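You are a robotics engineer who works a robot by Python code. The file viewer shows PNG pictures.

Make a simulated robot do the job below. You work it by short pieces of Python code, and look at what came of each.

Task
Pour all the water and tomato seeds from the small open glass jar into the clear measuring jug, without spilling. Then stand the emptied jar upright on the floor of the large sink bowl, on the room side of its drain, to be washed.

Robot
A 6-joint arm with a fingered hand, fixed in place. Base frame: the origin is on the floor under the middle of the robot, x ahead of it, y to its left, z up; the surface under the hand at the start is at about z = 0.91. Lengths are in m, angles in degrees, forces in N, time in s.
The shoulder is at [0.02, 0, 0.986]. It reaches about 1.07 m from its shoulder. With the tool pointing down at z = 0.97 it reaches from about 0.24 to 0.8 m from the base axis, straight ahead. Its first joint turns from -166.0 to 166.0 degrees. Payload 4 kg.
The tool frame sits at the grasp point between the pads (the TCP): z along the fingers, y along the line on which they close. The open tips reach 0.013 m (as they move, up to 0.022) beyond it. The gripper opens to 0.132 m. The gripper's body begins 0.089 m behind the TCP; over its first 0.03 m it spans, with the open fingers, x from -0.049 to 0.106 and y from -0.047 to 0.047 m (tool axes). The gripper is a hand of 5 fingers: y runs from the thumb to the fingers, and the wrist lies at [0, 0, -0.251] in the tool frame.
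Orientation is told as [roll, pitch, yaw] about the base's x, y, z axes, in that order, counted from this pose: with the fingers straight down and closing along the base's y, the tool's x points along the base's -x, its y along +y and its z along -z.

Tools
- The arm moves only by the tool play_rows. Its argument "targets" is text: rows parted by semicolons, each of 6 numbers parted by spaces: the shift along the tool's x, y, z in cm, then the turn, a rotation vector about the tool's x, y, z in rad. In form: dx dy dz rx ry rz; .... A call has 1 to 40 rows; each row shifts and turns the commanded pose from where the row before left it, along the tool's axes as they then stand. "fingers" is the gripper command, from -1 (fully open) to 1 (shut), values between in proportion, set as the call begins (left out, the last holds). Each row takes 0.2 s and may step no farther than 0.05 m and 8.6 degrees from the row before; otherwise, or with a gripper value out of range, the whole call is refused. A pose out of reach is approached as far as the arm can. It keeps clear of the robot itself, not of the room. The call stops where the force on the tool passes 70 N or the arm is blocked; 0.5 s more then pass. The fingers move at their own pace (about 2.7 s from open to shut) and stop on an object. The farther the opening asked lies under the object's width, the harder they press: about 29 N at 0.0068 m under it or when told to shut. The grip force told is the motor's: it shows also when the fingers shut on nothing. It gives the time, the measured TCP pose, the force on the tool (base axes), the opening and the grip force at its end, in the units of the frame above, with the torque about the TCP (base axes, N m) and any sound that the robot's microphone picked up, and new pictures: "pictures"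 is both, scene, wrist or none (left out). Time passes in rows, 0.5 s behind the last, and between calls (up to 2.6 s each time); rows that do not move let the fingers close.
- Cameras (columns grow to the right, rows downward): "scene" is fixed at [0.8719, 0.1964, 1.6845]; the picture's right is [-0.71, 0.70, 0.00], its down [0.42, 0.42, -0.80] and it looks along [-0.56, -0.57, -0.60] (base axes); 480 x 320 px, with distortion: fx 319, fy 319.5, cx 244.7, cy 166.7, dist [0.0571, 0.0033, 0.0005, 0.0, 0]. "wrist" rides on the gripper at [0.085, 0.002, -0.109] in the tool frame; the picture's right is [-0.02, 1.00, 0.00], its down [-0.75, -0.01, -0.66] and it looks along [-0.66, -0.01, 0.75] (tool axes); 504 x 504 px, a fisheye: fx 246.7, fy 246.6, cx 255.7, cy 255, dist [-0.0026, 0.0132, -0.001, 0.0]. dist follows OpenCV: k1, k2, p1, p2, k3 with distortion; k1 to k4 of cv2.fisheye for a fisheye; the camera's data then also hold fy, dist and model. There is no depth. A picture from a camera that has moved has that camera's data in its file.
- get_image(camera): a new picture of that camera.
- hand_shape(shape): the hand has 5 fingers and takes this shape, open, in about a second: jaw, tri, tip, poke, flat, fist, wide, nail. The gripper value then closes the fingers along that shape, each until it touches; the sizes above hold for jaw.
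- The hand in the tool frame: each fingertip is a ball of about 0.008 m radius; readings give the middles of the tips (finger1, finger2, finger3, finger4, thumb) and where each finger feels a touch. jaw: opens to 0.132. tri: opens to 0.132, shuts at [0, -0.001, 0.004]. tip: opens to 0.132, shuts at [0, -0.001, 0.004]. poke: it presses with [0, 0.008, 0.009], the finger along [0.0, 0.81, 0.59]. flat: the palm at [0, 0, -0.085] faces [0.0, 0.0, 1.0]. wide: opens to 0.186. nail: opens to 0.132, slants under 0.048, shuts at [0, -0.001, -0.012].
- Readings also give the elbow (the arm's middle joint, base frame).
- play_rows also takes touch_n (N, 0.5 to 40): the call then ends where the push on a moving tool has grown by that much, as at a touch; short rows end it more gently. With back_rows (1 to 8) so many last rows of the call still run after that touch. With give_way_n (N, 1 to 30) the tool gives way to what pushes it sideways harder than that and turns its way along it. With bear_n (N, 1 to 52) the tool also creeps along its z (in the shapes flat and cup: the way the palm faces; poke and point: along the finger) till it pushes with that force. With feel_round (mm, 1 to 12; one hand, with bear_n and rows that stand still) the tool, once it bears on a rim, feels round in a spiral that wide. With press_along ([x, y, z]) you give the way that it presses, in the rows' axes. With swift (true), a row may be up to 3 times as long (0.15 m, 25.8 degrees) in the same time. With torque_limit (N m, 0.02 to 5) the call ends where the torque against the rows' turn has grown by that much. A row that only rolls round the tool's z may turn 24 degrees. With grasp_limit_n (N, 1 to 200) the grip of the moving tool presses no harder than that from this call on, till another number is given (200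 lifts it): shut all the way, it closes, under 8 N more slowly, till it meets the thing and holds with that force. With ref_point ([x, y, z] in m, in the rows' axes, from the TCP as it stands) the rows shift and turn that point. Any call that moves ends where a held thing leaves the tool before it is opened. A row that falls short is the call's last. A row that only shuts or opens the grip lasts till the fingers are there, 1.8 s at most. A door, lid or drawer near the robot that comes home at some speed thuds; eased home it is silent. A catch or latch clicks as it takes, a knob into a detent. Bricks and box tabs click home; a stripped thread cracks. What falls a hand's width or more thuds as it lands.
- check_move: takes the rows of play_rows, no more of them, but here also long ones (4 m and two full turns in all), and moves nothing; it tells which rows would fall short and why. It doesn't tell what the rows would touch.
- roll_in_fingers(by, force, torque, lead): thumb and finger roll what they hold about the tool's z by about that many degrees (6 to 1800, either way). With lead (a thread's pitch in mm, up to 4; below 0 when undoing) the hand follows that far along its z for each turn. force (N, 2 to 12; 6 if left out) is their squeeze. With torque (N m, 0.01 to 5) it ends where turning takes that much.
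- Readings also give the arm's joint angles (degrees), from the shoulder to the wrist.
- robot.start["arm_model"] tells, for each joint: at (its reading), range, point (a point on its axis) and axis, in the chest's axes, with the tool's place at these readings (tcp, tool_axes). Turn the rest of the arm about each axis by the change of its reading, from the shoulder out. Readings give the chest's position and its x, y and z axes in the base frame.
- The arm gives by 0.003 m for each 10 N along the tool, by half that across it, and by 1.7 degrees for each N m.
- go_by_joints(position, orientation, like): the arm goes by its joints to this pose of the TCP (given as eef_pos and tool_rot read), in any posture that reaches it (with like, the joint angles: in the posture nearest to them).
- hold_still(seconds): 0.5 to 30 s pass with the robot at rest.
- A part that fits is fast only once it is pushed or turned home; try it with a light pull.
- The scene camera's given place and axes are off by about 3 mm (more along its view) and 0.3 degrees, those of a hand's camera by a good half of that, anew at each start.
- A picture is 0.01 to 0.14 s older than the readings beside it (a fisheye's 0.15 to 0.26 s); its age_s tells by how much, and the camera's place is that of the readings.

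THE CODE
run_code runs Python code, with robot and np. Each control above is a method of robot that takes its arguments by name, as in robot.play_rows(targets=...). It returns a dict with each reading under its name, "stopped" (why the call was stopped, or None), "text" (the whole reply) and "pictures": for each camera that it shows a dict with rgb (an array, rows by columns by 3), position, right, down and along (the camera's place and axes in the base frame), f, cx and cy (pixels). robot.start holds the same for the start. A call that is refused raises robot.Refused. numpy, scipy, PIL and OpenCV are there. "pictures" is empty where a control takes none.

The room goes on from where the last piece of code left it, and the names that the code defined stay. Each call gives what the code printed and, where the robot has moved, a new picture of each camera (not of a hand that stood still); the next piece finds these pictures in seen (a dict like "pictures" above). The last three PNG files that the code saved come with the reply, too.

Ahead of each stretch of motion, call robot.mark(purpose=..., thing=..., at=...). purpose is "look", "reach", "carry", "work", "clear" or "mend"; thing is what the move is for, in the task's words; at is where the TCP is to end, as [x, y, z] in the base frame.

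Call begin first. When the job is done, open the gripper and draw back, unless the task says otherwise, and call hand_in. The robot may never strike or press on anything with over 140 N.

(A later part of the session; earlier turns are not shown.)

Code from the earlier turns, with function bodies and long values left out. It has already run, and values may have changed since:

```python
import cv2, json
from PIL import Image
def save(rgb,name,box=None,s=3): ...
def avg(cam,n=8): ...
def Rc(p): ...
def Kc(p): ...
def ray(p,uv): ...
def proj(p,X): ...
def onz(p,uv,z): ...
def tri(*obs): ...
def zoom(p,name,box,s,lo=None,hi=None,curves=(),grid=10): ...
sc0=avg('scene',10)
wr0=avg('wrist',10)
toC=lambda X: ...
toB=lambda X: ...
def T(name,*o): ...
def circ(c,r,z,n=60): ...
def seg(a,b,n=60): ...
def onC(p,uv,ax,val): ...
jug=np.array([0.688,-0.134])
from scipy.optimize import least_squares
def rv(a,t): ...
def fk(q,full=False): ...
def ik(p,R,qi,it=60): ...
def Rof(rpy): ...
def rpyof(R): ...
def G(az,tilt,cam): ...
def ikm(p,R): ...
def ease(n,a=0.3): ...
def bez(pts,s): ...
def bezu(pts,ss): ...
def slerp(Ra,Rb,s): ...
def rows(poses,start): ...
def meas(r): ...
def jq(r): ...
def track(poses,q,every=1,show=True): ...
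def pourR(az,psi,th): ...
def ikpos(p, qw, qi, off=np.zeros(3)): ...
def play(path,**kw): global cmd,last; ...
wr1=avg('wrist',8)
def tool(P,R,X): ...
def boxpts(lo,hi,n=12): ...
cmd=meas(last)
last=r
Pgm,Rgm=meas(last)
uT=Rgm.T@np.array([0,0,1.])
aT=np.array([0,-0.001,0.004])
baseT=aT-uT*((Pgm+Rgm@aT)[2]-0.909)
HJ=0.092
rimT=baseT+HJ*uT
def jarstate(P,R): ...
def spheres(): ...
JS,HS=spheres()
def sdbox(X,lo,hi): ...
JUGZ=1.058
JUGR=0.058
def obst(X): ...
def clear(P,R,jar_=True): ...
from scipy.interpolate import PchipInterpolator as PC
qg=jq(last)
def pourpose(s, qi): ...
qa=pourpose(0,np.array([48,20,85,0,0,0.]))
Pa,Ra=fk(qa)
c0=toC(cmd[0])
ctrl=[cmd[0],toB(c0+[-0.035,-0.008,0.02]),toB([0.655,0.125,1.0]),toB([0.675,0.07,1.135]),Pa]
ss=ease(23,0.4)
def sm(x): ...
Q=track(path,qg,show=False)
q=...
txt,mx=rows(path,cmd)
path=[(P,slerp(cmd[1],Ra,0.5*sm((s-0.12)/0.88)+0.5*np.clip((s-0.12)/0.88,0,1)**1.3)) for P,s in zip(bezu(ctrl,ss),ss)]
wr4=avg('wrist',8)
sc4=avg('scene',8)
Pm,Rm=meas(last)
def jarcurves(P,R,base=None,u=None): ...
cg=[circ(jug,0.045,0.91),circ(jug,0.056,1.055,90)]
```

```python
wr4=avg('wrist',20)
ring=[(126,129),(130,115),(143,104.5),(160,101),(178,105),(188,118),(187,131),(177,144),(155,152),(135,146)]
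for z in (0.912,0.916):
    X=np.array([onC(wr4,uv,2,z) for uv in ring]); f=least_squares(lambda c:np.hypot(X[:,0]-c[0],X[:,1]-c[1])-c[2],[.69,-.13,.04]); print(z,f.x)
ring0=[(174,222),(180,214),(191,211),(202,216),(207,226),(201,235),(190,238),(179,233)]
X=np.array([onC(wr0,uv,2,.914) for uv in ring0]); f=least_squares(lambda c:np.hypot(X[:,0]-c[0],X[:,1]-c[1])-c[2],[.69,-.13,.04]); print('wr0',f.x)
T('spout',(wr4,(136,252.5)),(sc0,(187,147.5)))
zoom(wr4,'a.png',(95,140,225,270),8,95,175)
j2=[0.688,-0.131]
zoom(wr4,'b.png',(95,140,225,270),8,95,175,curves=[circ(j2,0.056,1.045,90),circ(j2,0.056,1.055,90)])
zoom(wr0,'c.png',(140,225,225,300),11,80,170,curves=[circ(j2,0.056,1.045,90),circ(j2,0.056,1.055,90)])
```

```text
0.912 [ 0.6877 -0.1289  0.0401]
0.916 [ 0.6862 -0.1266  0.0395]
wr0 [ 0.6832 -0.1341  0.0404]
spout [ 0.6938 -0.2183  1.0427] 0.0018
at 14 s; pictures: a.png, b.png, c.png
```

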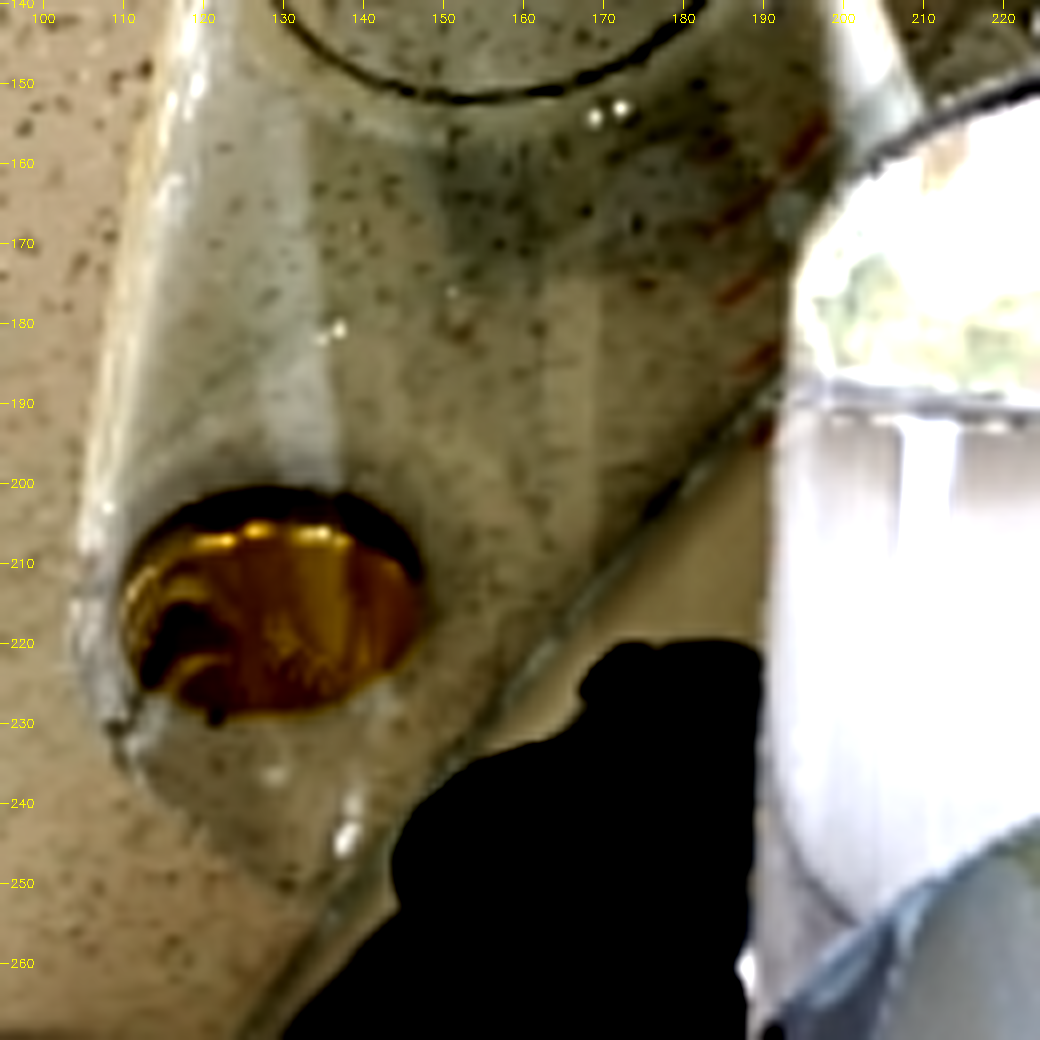

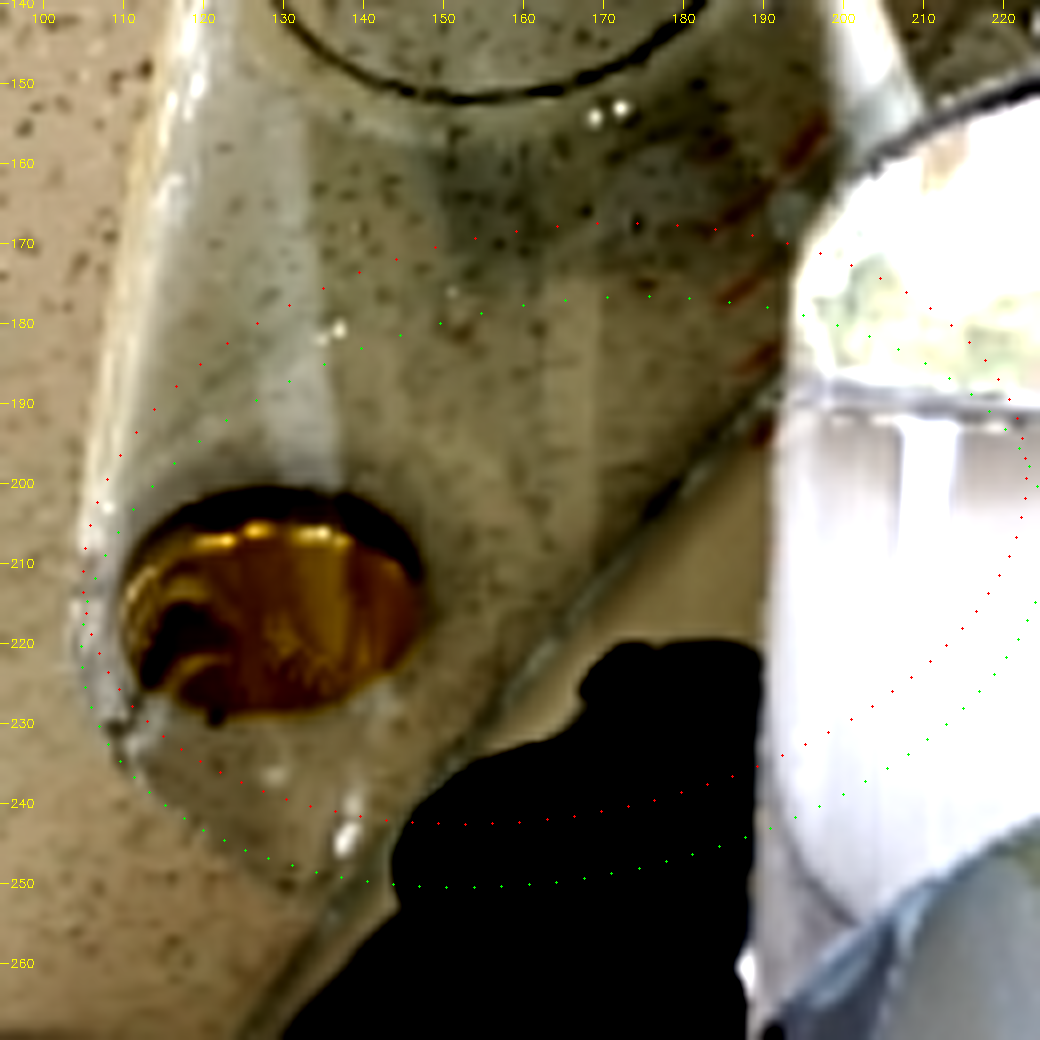

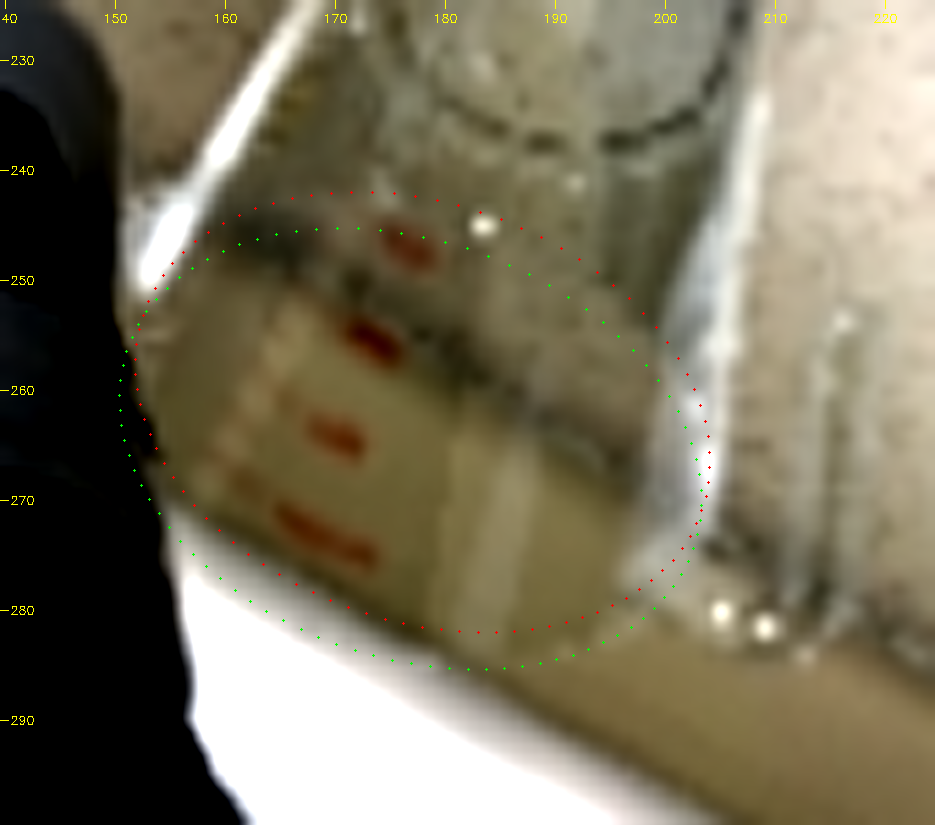

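```python
jug=np.array([0.687,-0.131]); JUGZ=1.053
def pourpose(s,qi):
    j4=PC([0,.4,1],[6,0,0])(s); j5=PC([0,.2,.45,.75,1],[44,40,14,-34,-74])(s); j6=PC([0,.2,.45,.75,1],[-52,-12,28,68,90])(s)
    q=np.r_[qi[:3],j4,j5,j6]
    for k in range(8):
        P,R=fk(q); th,d,lip,low=jarstate(P,R)
        back=PC([0,22,45,60,95,130,180],[.05,.039,.022,.021,.016,.008,.008])(th); z=PC([0,22,50,75,100,130,180],[1.17,1.16,1.117,1.097,1.09,1.091,1.102])(th)
        L=toB([jug[0]+0.001,jug[1],z])-back*d
        q=ikpos(L,[j4,j5,j6],q,R.T@(lip-P))
    return q
sg=np.linspace(0,1,61); q=qa.copy(); QG=[]
for s in sg: q=pourpose(s,q); QG.append(q)
THG=np.array([jarstate(*fk(q))[0] for q in QG])
def qth(th):
    s=np.interp(th,THG,sg); return pourpose(s,QG[int(round(s*60))])
rate=np.r_[1,2.6,4,4.6,4.4,3.6,2.8,2.2,np.full(22,1.75),1.9,2.1,2.4,2.7,2.9,2.9,2.6,2.0,1.3,0.5]
ths=THG[0]+np.cumsum(rate); print(len(rate),ths.round(0))
path=[fk(qth(t)) for t in ths]
for (P,R) in path[::2]+[path[-1]]:
    th,d,lip,low=jarstate(P,R); print(round(th),toC(P).round(3),(toC(lip)-[*jug,JUGZ]).round(3),clear(P,R))
txt,mx=rows(path,cmd); print(mx); print(robot.check_move(targets=txt)['text'])
```

```text
40 [ 23.  26.  30.  35.  39.  43.  45.  48.  49.  51.  53.  55.  56.  58.  60.  62.  63.  65.  67.  69.  70.  72.  74.  76.  77.  79.  81.  83.  84.
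  86.  88.  90.  92.  95.  98. 101. 104. 106. 107. 107.]
23 [ 0.693 -0.044  1.126] [0.004 0.038 0.106] {'Jjug': 23, 'Jhandle': 19}
30 [ 0.709 -0.048  1.124] [0.01  0.031 0.098] {'Jjug': 23, 'Jhandle': 15, 'Jsill': 44, 'Hjug': 37, 'Hhandle': 39}
39 [ 0.724 -0.059  1.116] [0.012 0.022 0.081] {'Jjug': 19, 'Jhandle': 8, 'Jsill': 30, 'Hjug': 25, 'Hhandle': 25}
45 [ 0.733 -0.065  1.111] [0.014 0.018 0.07 ] {'Jjug': 20, 'Jhandle': 9, 'Jsill': 21, 'Hjug': 18, 'Hhandle': 18}
49 [ 0.738 -0.068  1.11 ] [0.015 0.017 0.065] {'Jjug': 19, 'Jhandle': 14, 'Jsill': 18, 'Hjug': 16, 'Hhandle': 15}
53 [ 0.742 -0.072  1.11 ] [0.016 0.016 0.061] {'Jjug': 21, 'Jhandle': 20, 'Jsill': 16, 'Hjug': 15, 'Hhandle': 14}
56 [ 0.746 -0.075  1.11 ] [0.017 0.015 0.058] {'Jjug': 22, 'Jhandle': 24, 'Jsill': 15, 'Hjug': 14, 'Hhandle': 12}
60 [ 0.749 -0.079  1.111] [0.017 0.013 0.054] {'Jjug': 24, 'Jhandle': 27, 'Jsill': 15, 'Hjug': 15, 'Hhandle': 12}
63 [ 0.751 -0.082  1.111] [0.018 0.012 0.051] {'Jjug': 25, 'Jhandle': 29, 'Jsill': 17, 'Hjug': 15, 'Hhandle': 12}
67 [ 0.752 -0.086  1.112] [0.018 0.011 0.049] {'Jjug': 25, 'Jhandle': 30, 'Jsill': 19, 'Hjug': 16, 'Hhandle': 12}
70 [ 0.753 -0.09   1.113] [0.018 0.01  0.046] {'Jjug': 25, 'Jhandle': 32, 'Jsill': 22, 'Hjug': 17, 'Hhandle': 13, 'Hsill': 43}
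74 [ 0.754 -0.093  1.115] [0.018 0.009 0.045] {'Jjug': 26, 'Jhandle': 32, 'Jsill': 26, 'Hjug': 19, 'Hhandle': 14, 'Hsill': 42}
77 [ 0.754 -0.097  1.117] [0.018 0.008 0.043] {'Jjug': 27, 'Jhandle': 32, 'Jsill': 29, 'Hjug': 21, 'Hhandle': 15, 'Hsill': 42}
81 [ 0.754 -0.1    1.119] [0.018 0.008 0.042] {'Jjug': 29, 'Jhandle': 33, 'Jsill': 33, 'Hjug': 23, 'Hhandle': 18, 'Hsill': 42}
84 [ 0.753 -0.104  1.121] [0.018 0.007 0.04 ] {'Jjug': 30, 'Jhandle': 33, 'Jsill': 36, 'Hjug': 25, 'Hhandle': 20, 'Hsill': 43}
88 [ 0.752 -0.107  1.123] [0.017 0.006 0.039] {'Jjug': 32, 'Jhandle': 34, 'Jsill': 41, 'Hjug': 28, 'Hhandle': 23, 'Hsill': 44}
92 [ 0.749 -0.111  1.126] [0.017 0.005 0.038] {'Jjug': 33, 'Jhandle': 36, 'Hjug': 31, 'Hhandle': 27}
98 [ 0.746 -0.115  1.129] [0.016 0.004 0.037] {'Jjug': 35, 'Jhandle': 36, 'Hjug': 36, 'Hhandle': 33}
104 [ 0.741 -0.12   1.133] [0.015 0.003 0.037] {'Jjug': 36, 'Jhandle': 36, 'Hjug': 41, 'Hhandle': 39}
107 [ 0.738 -0.122  1.136] [0.014 0.002 0.037] {'Jjug': 36, 'Jhandle': 36, 'Hhandle': 43}
107 [ 0.738 -0.122  1.136] [0.014 0.002 0.037] {'Jjug': 36, 'Jhandle': 36, 'Hjug': 44, 'Hhandle': 43}
[np.float64(1.0453570453305285), np.float64(8.23470333906096)]
every row is in reach
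fingertips at the last pose, as now bent (base frame): [[0.437, -0.627, 1.179], [0.418, -0.634, 1.165], [0.404, -0.636, 1.145], [0.397, -0.633, 1.122], [0.462, -0.583, 1.114]]
at 14 s; pictures: scene, wrist
```

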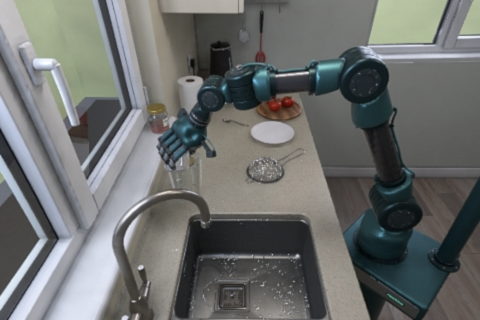

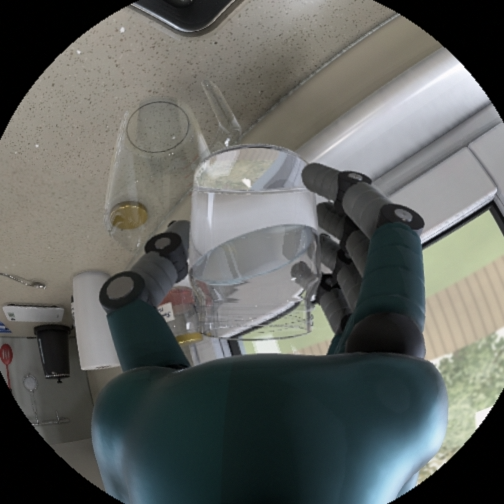

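```python
robot.mark(purpose='work',thing='pour the water and tomato seeds from the jar into the measuring jug',at=[float(v) for v in path[-1][0]])
r=play(path)
wr5=avg('wrist',4); sc5=avg('scene',4)
Pm,Rm=meas(last); print(jarstate(Pm,Rm)[0])
zoom(wr5,'a.png',(0,0,504,504),2.4,grid=50)
zoom(sc5,'c.png',(120,80,260,240),7)
```

```text
clock: 22.3
eef_pos: [0.4328, -0.6075, 1.1371]
tool_rot: [58.9, 54.1, -172.1]
force: [-0.2, -0.2, -2.5]
torque: [-0.02, 0.04, 0.03]
opening: 0.0609
gripper_force: 29.3
shape: jaw
fingertips: [[0.0347, 0.031, 0.0052], [0.0125, 0.0402, 0.0043], [-0.0118, 0.0403, 0.0049], [-0.0351, 0.0312, 0.0045], [-0.0005, -0.0445, 0.003]]
touch: [[0.0313, 0.028, 0.011], [0.0101, 0.0347, 0.0056], [-0.0113, 0.0329, 0.0054], [-0.0311, 0.029, 0.0018], [0.0005, -0.0386, 0.0035]]
joint angles: [55.5, 19.3, 0.0, 108.8, 0.6, -20.6, 58.6]
elbow: [0.125, -0.1583, 1.4011]
joints allow a turn about the tool's z of: [110.0, -230.0]
chest position: [-0.0001, -0.0001, 0.9853]
chest axes: [[1.0, 0.0, 0.0], [0.0, 1.0, 0.0], [0.0, 0.0, 1.0]]
C pos [ 0.7356 -0.1235  1.1371] err mm [-1.9 -1.4  1. ] rot err [-0.15  0.31 -0.28]
107.14937021345051
at 26 s; pictures: scene, wrist, a.png, c.png
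```

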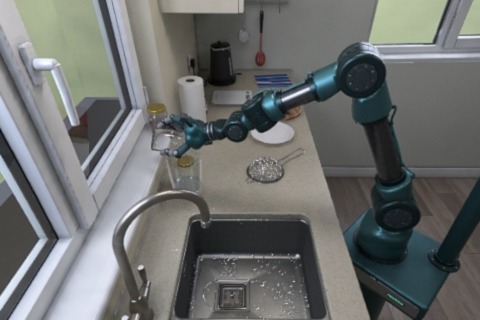

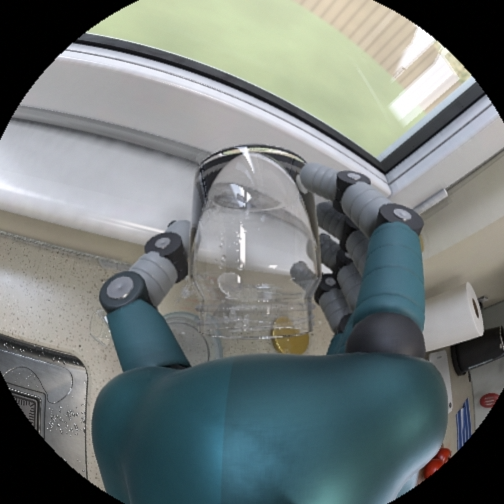

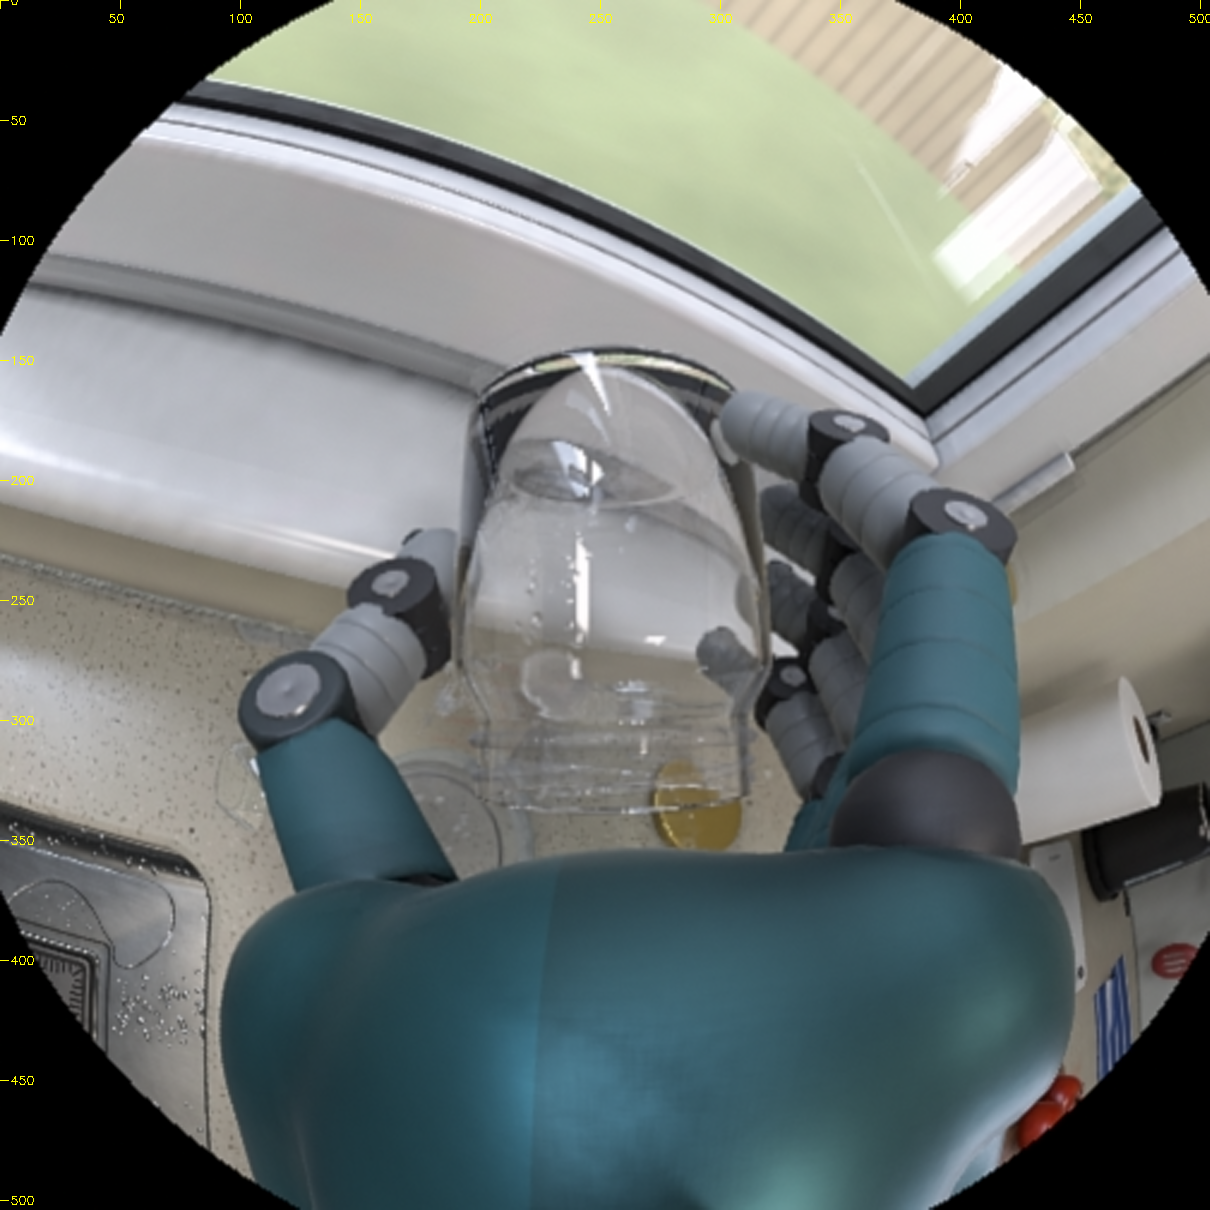

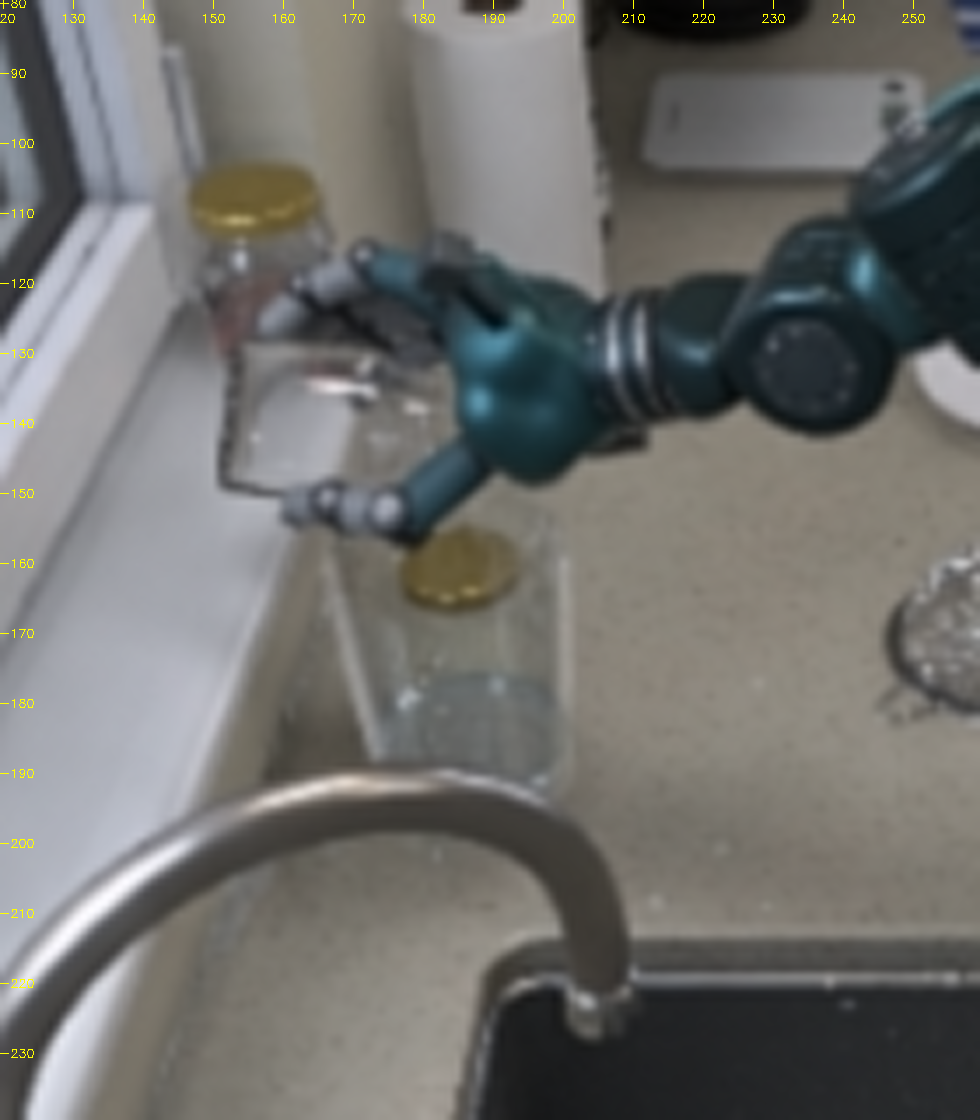

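```python
zoom(wr5,'b.png',(70,220,330,380),4.5,70,210,grid=20)
ths2=ths[-1]+(141-ths[-1])*ease(13,0.35)
path=[fk(qth(t)) for t in ths2]; path+= [path[-1]]*8
print(rows(path,cmd)[1],[clear(P,R) for P,R in path[:13:4]])
robot.mark(purpose='work',thing='drain the last water and seeds from the jar into the measuring jug',at=[float(v) for v in path[-1][0]])
r=play(path)
wr6=avg('wrist',6); sc6=avg('scene',6)
Pm,Rm=meas(last); print(jarstate(Pm,Rm)[0])
zoom(wr6,'a.png',(130,120,390,380),4.5,grid=20)
zoom(sc6,'c.png',(120,80,260,240),7)
```

```text
[np.float64(0.4904285702229192), np.float64(4.434636972296644)] [{'Jjug': 36, 'Jhandle': 36, 'Hjug': 44, 'Hhandle': 44}, {'Jjug': 36, 'Jhandle': 36, 'Hjug': 40}, {'Jjug': 37, 'Jhandle': 37, 'Hjug': 36}, {'Jjug': 38, 'Jhandle': 38, 'Hjug': 31}]
clock: 30.7
eef_pos: [0.3992, -0.5907, 1.1512]
tool_rot: [163.9, 78.6, -73.8]
force: [0.4, 0.6, -2.5]
mean force: [0.03, 0.2, -1.75]
torque: [-0.02, -0.02, -0.03]
opening: 0.0608
gripper_force: 28.8
shape: jaw
fingertips: [[0.0345, 0.0303, 0.0047], [0.0125, 0.0402, 0.0043], [-0.0118, 0.0403, 0.0049], [-0.0351, 0.0312, 0.0045], [-0.0005, -0.0445, 0.003]]
touch: [[0.0312, 0.0274, 0.01], [0.0094, 0.0341, 0.0067], [-0.011, 0.0338, 0.0049], [-0.0305, 0.028, 0.0013], [0.0, -0.0371, 0.0027]]
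joint angles: [57.1, 24.7, 0.0, 122.3, 0.5, -67.9, 87.3]
elbow: [0.1413, -0.1891, 1.3838]
joints allow a turn about the tool's z of: [90.0, -260.0]
chest position: [-0.0001, -0.0001, 0.9853]
chest axes: [[1.0, 0.0, 0.0], [0.0, 1.0, 0.0], [0.0, 0.0, 1.0]]
C pos [ 0.7    -0.1354  1.1512] err mm [-1.5 -1.2  0.1] rot err [-0.31  0.29 -0.3 ]
141.08987024604752
at 31 s; pictures: scene, wrist, b.png, a.png, c.png
```

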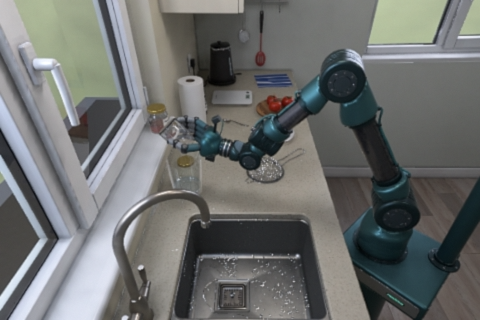

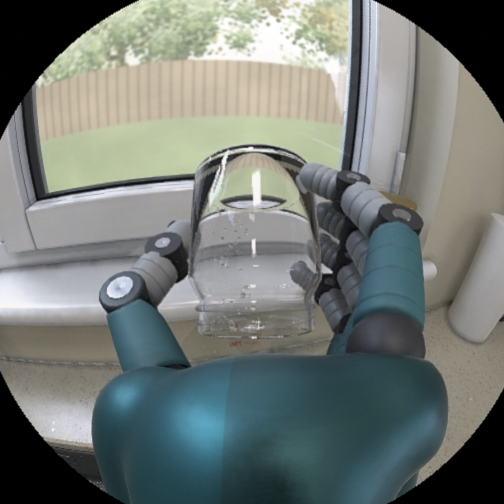

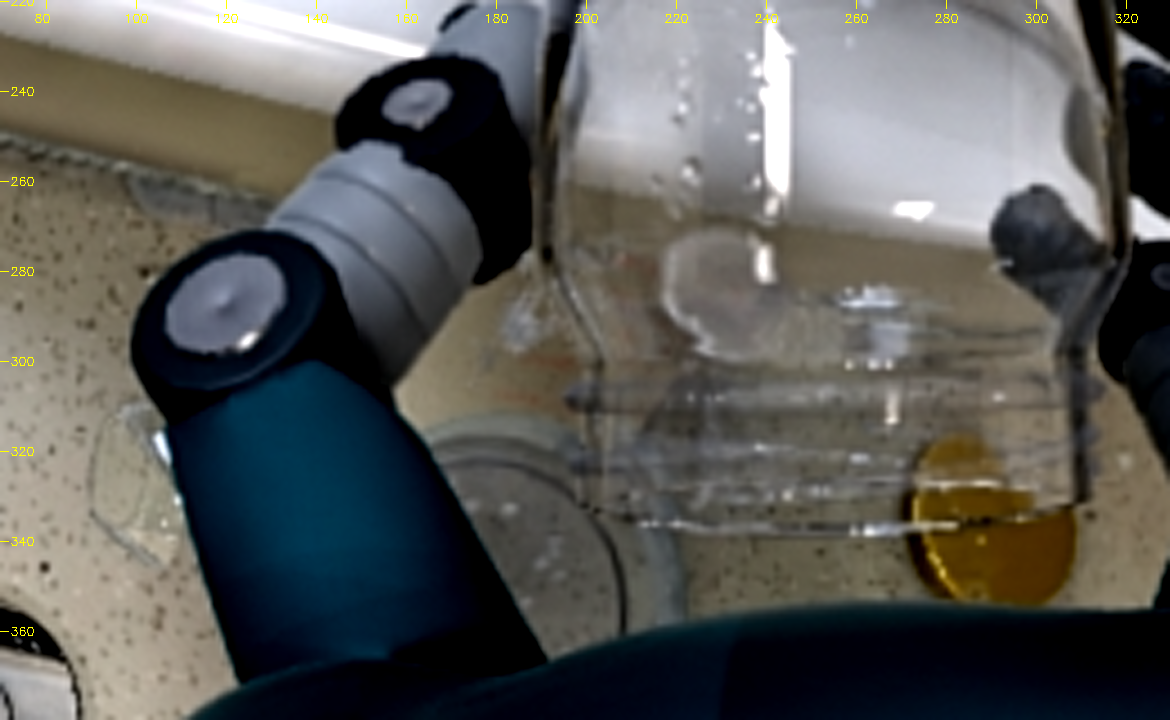

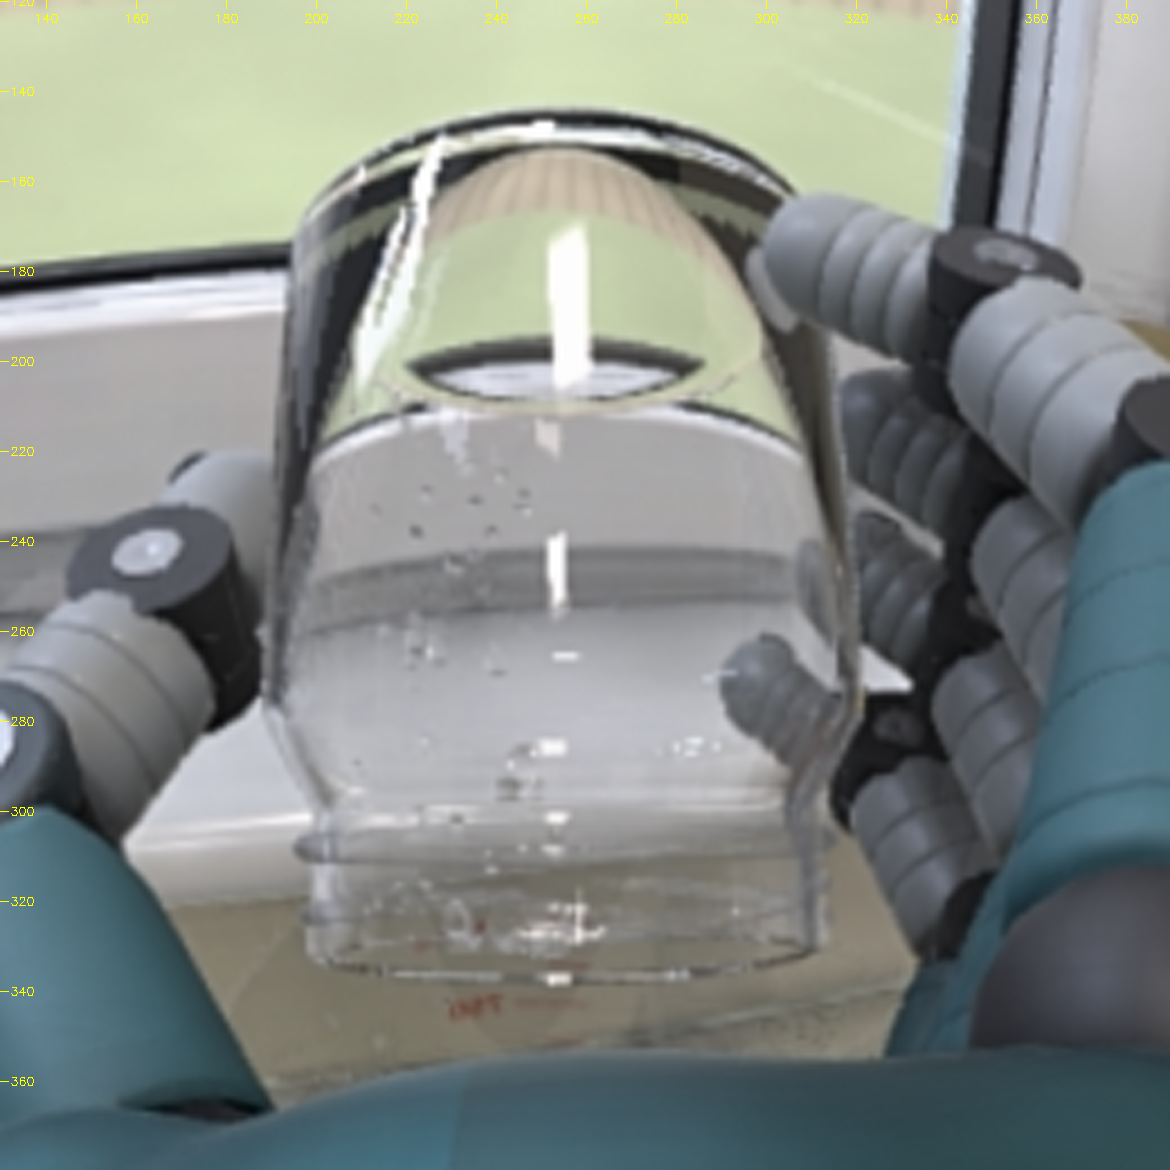

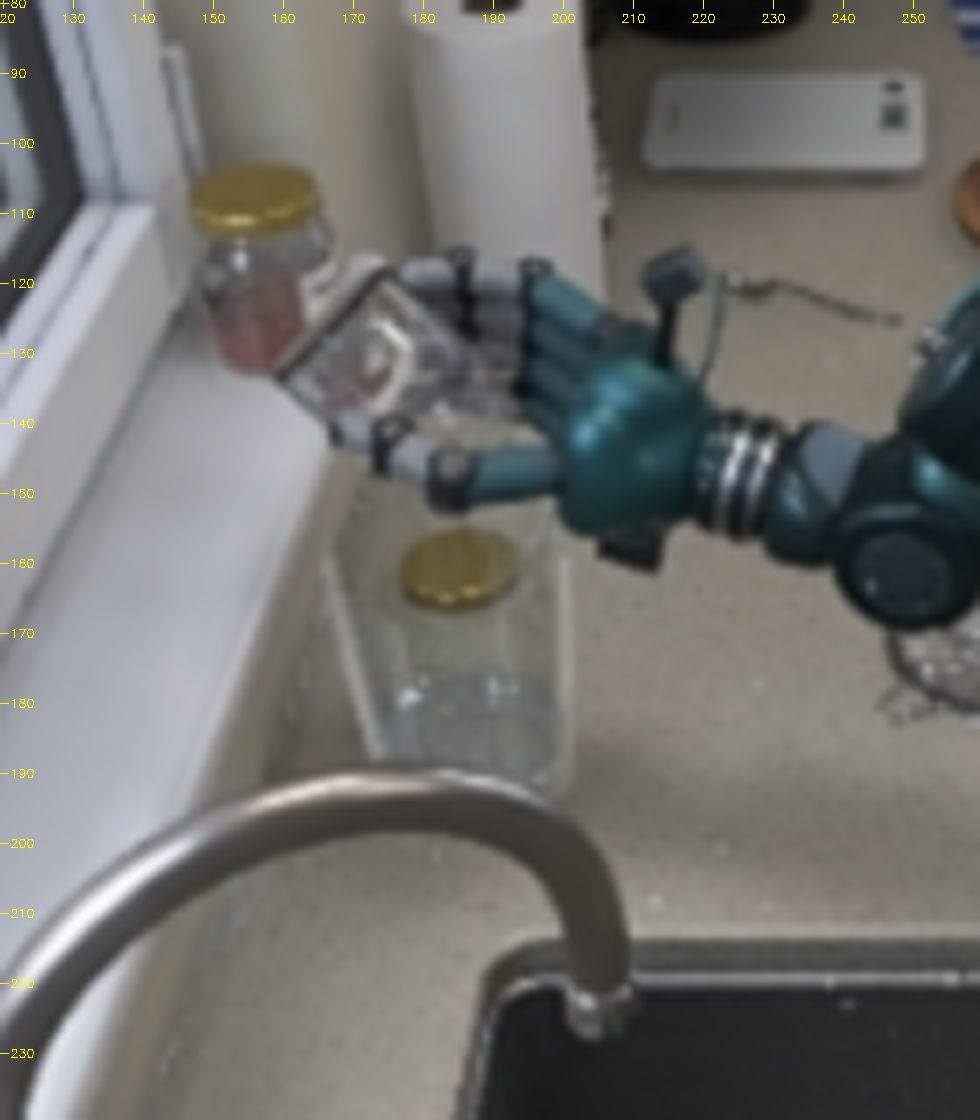

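```python
for uv in [(99,260),(105,267),(118,268),(128,267),(186,292)]: print(uv,onC(wr5,uv,2,0.91))
sc6=avg('scene',16)
pp=np.array([toB(onC(wr5,uv,2,0.91)) for uv in [(99,260),(105,267),(118,268),(128,267)]])
print(proj(sc0,pp),proj(wr4,pp),proj(wr1,pp))
box=(140,145,220,225)
def crop(p): 
    a=p['rgb'][box[1]:box[3],box[0]:box[2]]; return cv2.resize(((a-60)/130*255).clip(0,255),None,fx=7,fy=7,interpolation=cv2.INTER_CUBIC).clip(0,255).astype(np.uint8)
Image.fromarray(np.hstack([crop(sc0),crop(sc6)])).save('a.png')
zoom(wr5,'b.png',(60,235,160,300),11,80,190)
zoom(wr4,'c.png',(180,60,340,190),7,60,190,curves=[pp])
```

```text
(99, 260) [ 0.7983 -0.0057  0.91  ]
(105, 267) [ 0.7903 -0.0168  0.91  ]
(118, 268) [ 0.7932 -0.0353  0.91  ]
(128, 267) [ 0.798  -0.0489  0.91  ]
(186, 292) [ 0.779  -0.1369  0.91  ]
[[150.1548 216.0715]
 [153.3424 213.6943]
 [153.7791 209.8125]
 [153.3306 207.0118]] [[282.0743  98.4715]
 [272.4293 100.6785]
 [263.829  110.6587]
 [258.9387 118.7812]] [[117.8372 154.0056]
 [107.7597 150.7767]
 [ 94.6098 152.5909]
 [ 86.0542 155.0748]]
at 31 s; pictures: a.png, b.png, c.png
```

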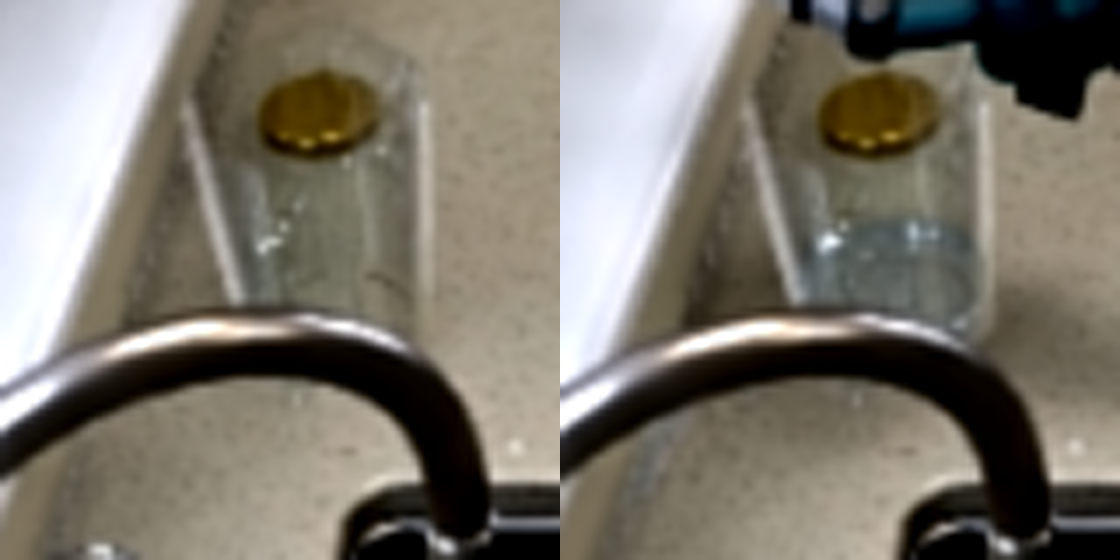

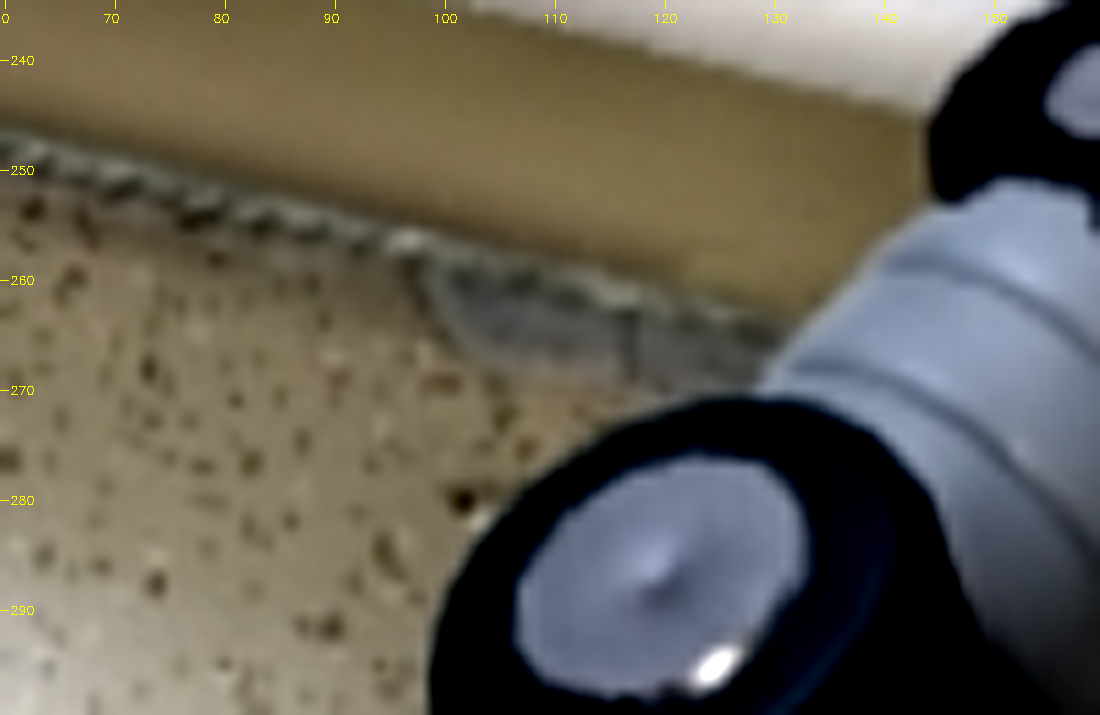

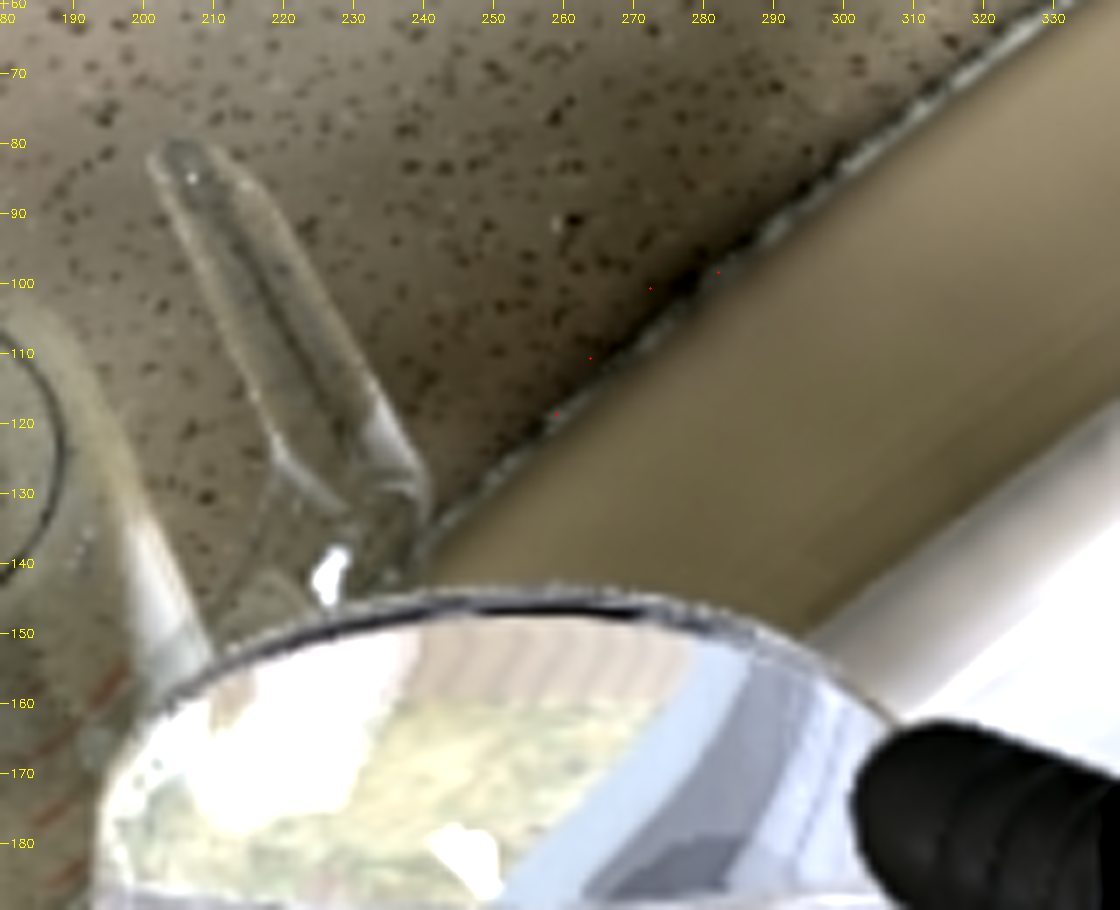

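```python
wr6=avg('wrist',12); print(proj(wr6,pp))
zoom(wr6,'a.png',(40,290,200,420),7,70,210,curves=[pp])
D=sc6['rgb']-sc0['rgb']; box=(120,150,220,270)
a=D[box[1]:box[3],box[0]:box[2]]; b=(a[...,2]-a[...,0])
im=np.hstack([(128+a*5).clip(0,255),np.repeat((128+b*10).clip(0,255)[...,None],3,2)])
Image.fromarray(cv2.resize(im,None,fx=7,fy=7,interpolation=cv2.INTER_CUBIC).clip(0,255).astype(np.uint8)).save('b.png')
zoom(wr5,'c.png',(150,270,260,370),10,80,200,curves=[circ(jug,0.045,0.94,120),circ(jug,0.046,0.95,120),circ(jug,0.056,1.052,160)])
```

```text
[[150.1463 364.7559]
 [156.9935 368.7826]
 [169.2401 366.4841]
 [178.3211 363.2495]]
at 31 s; pictures: a.png, b.png, c.png
```

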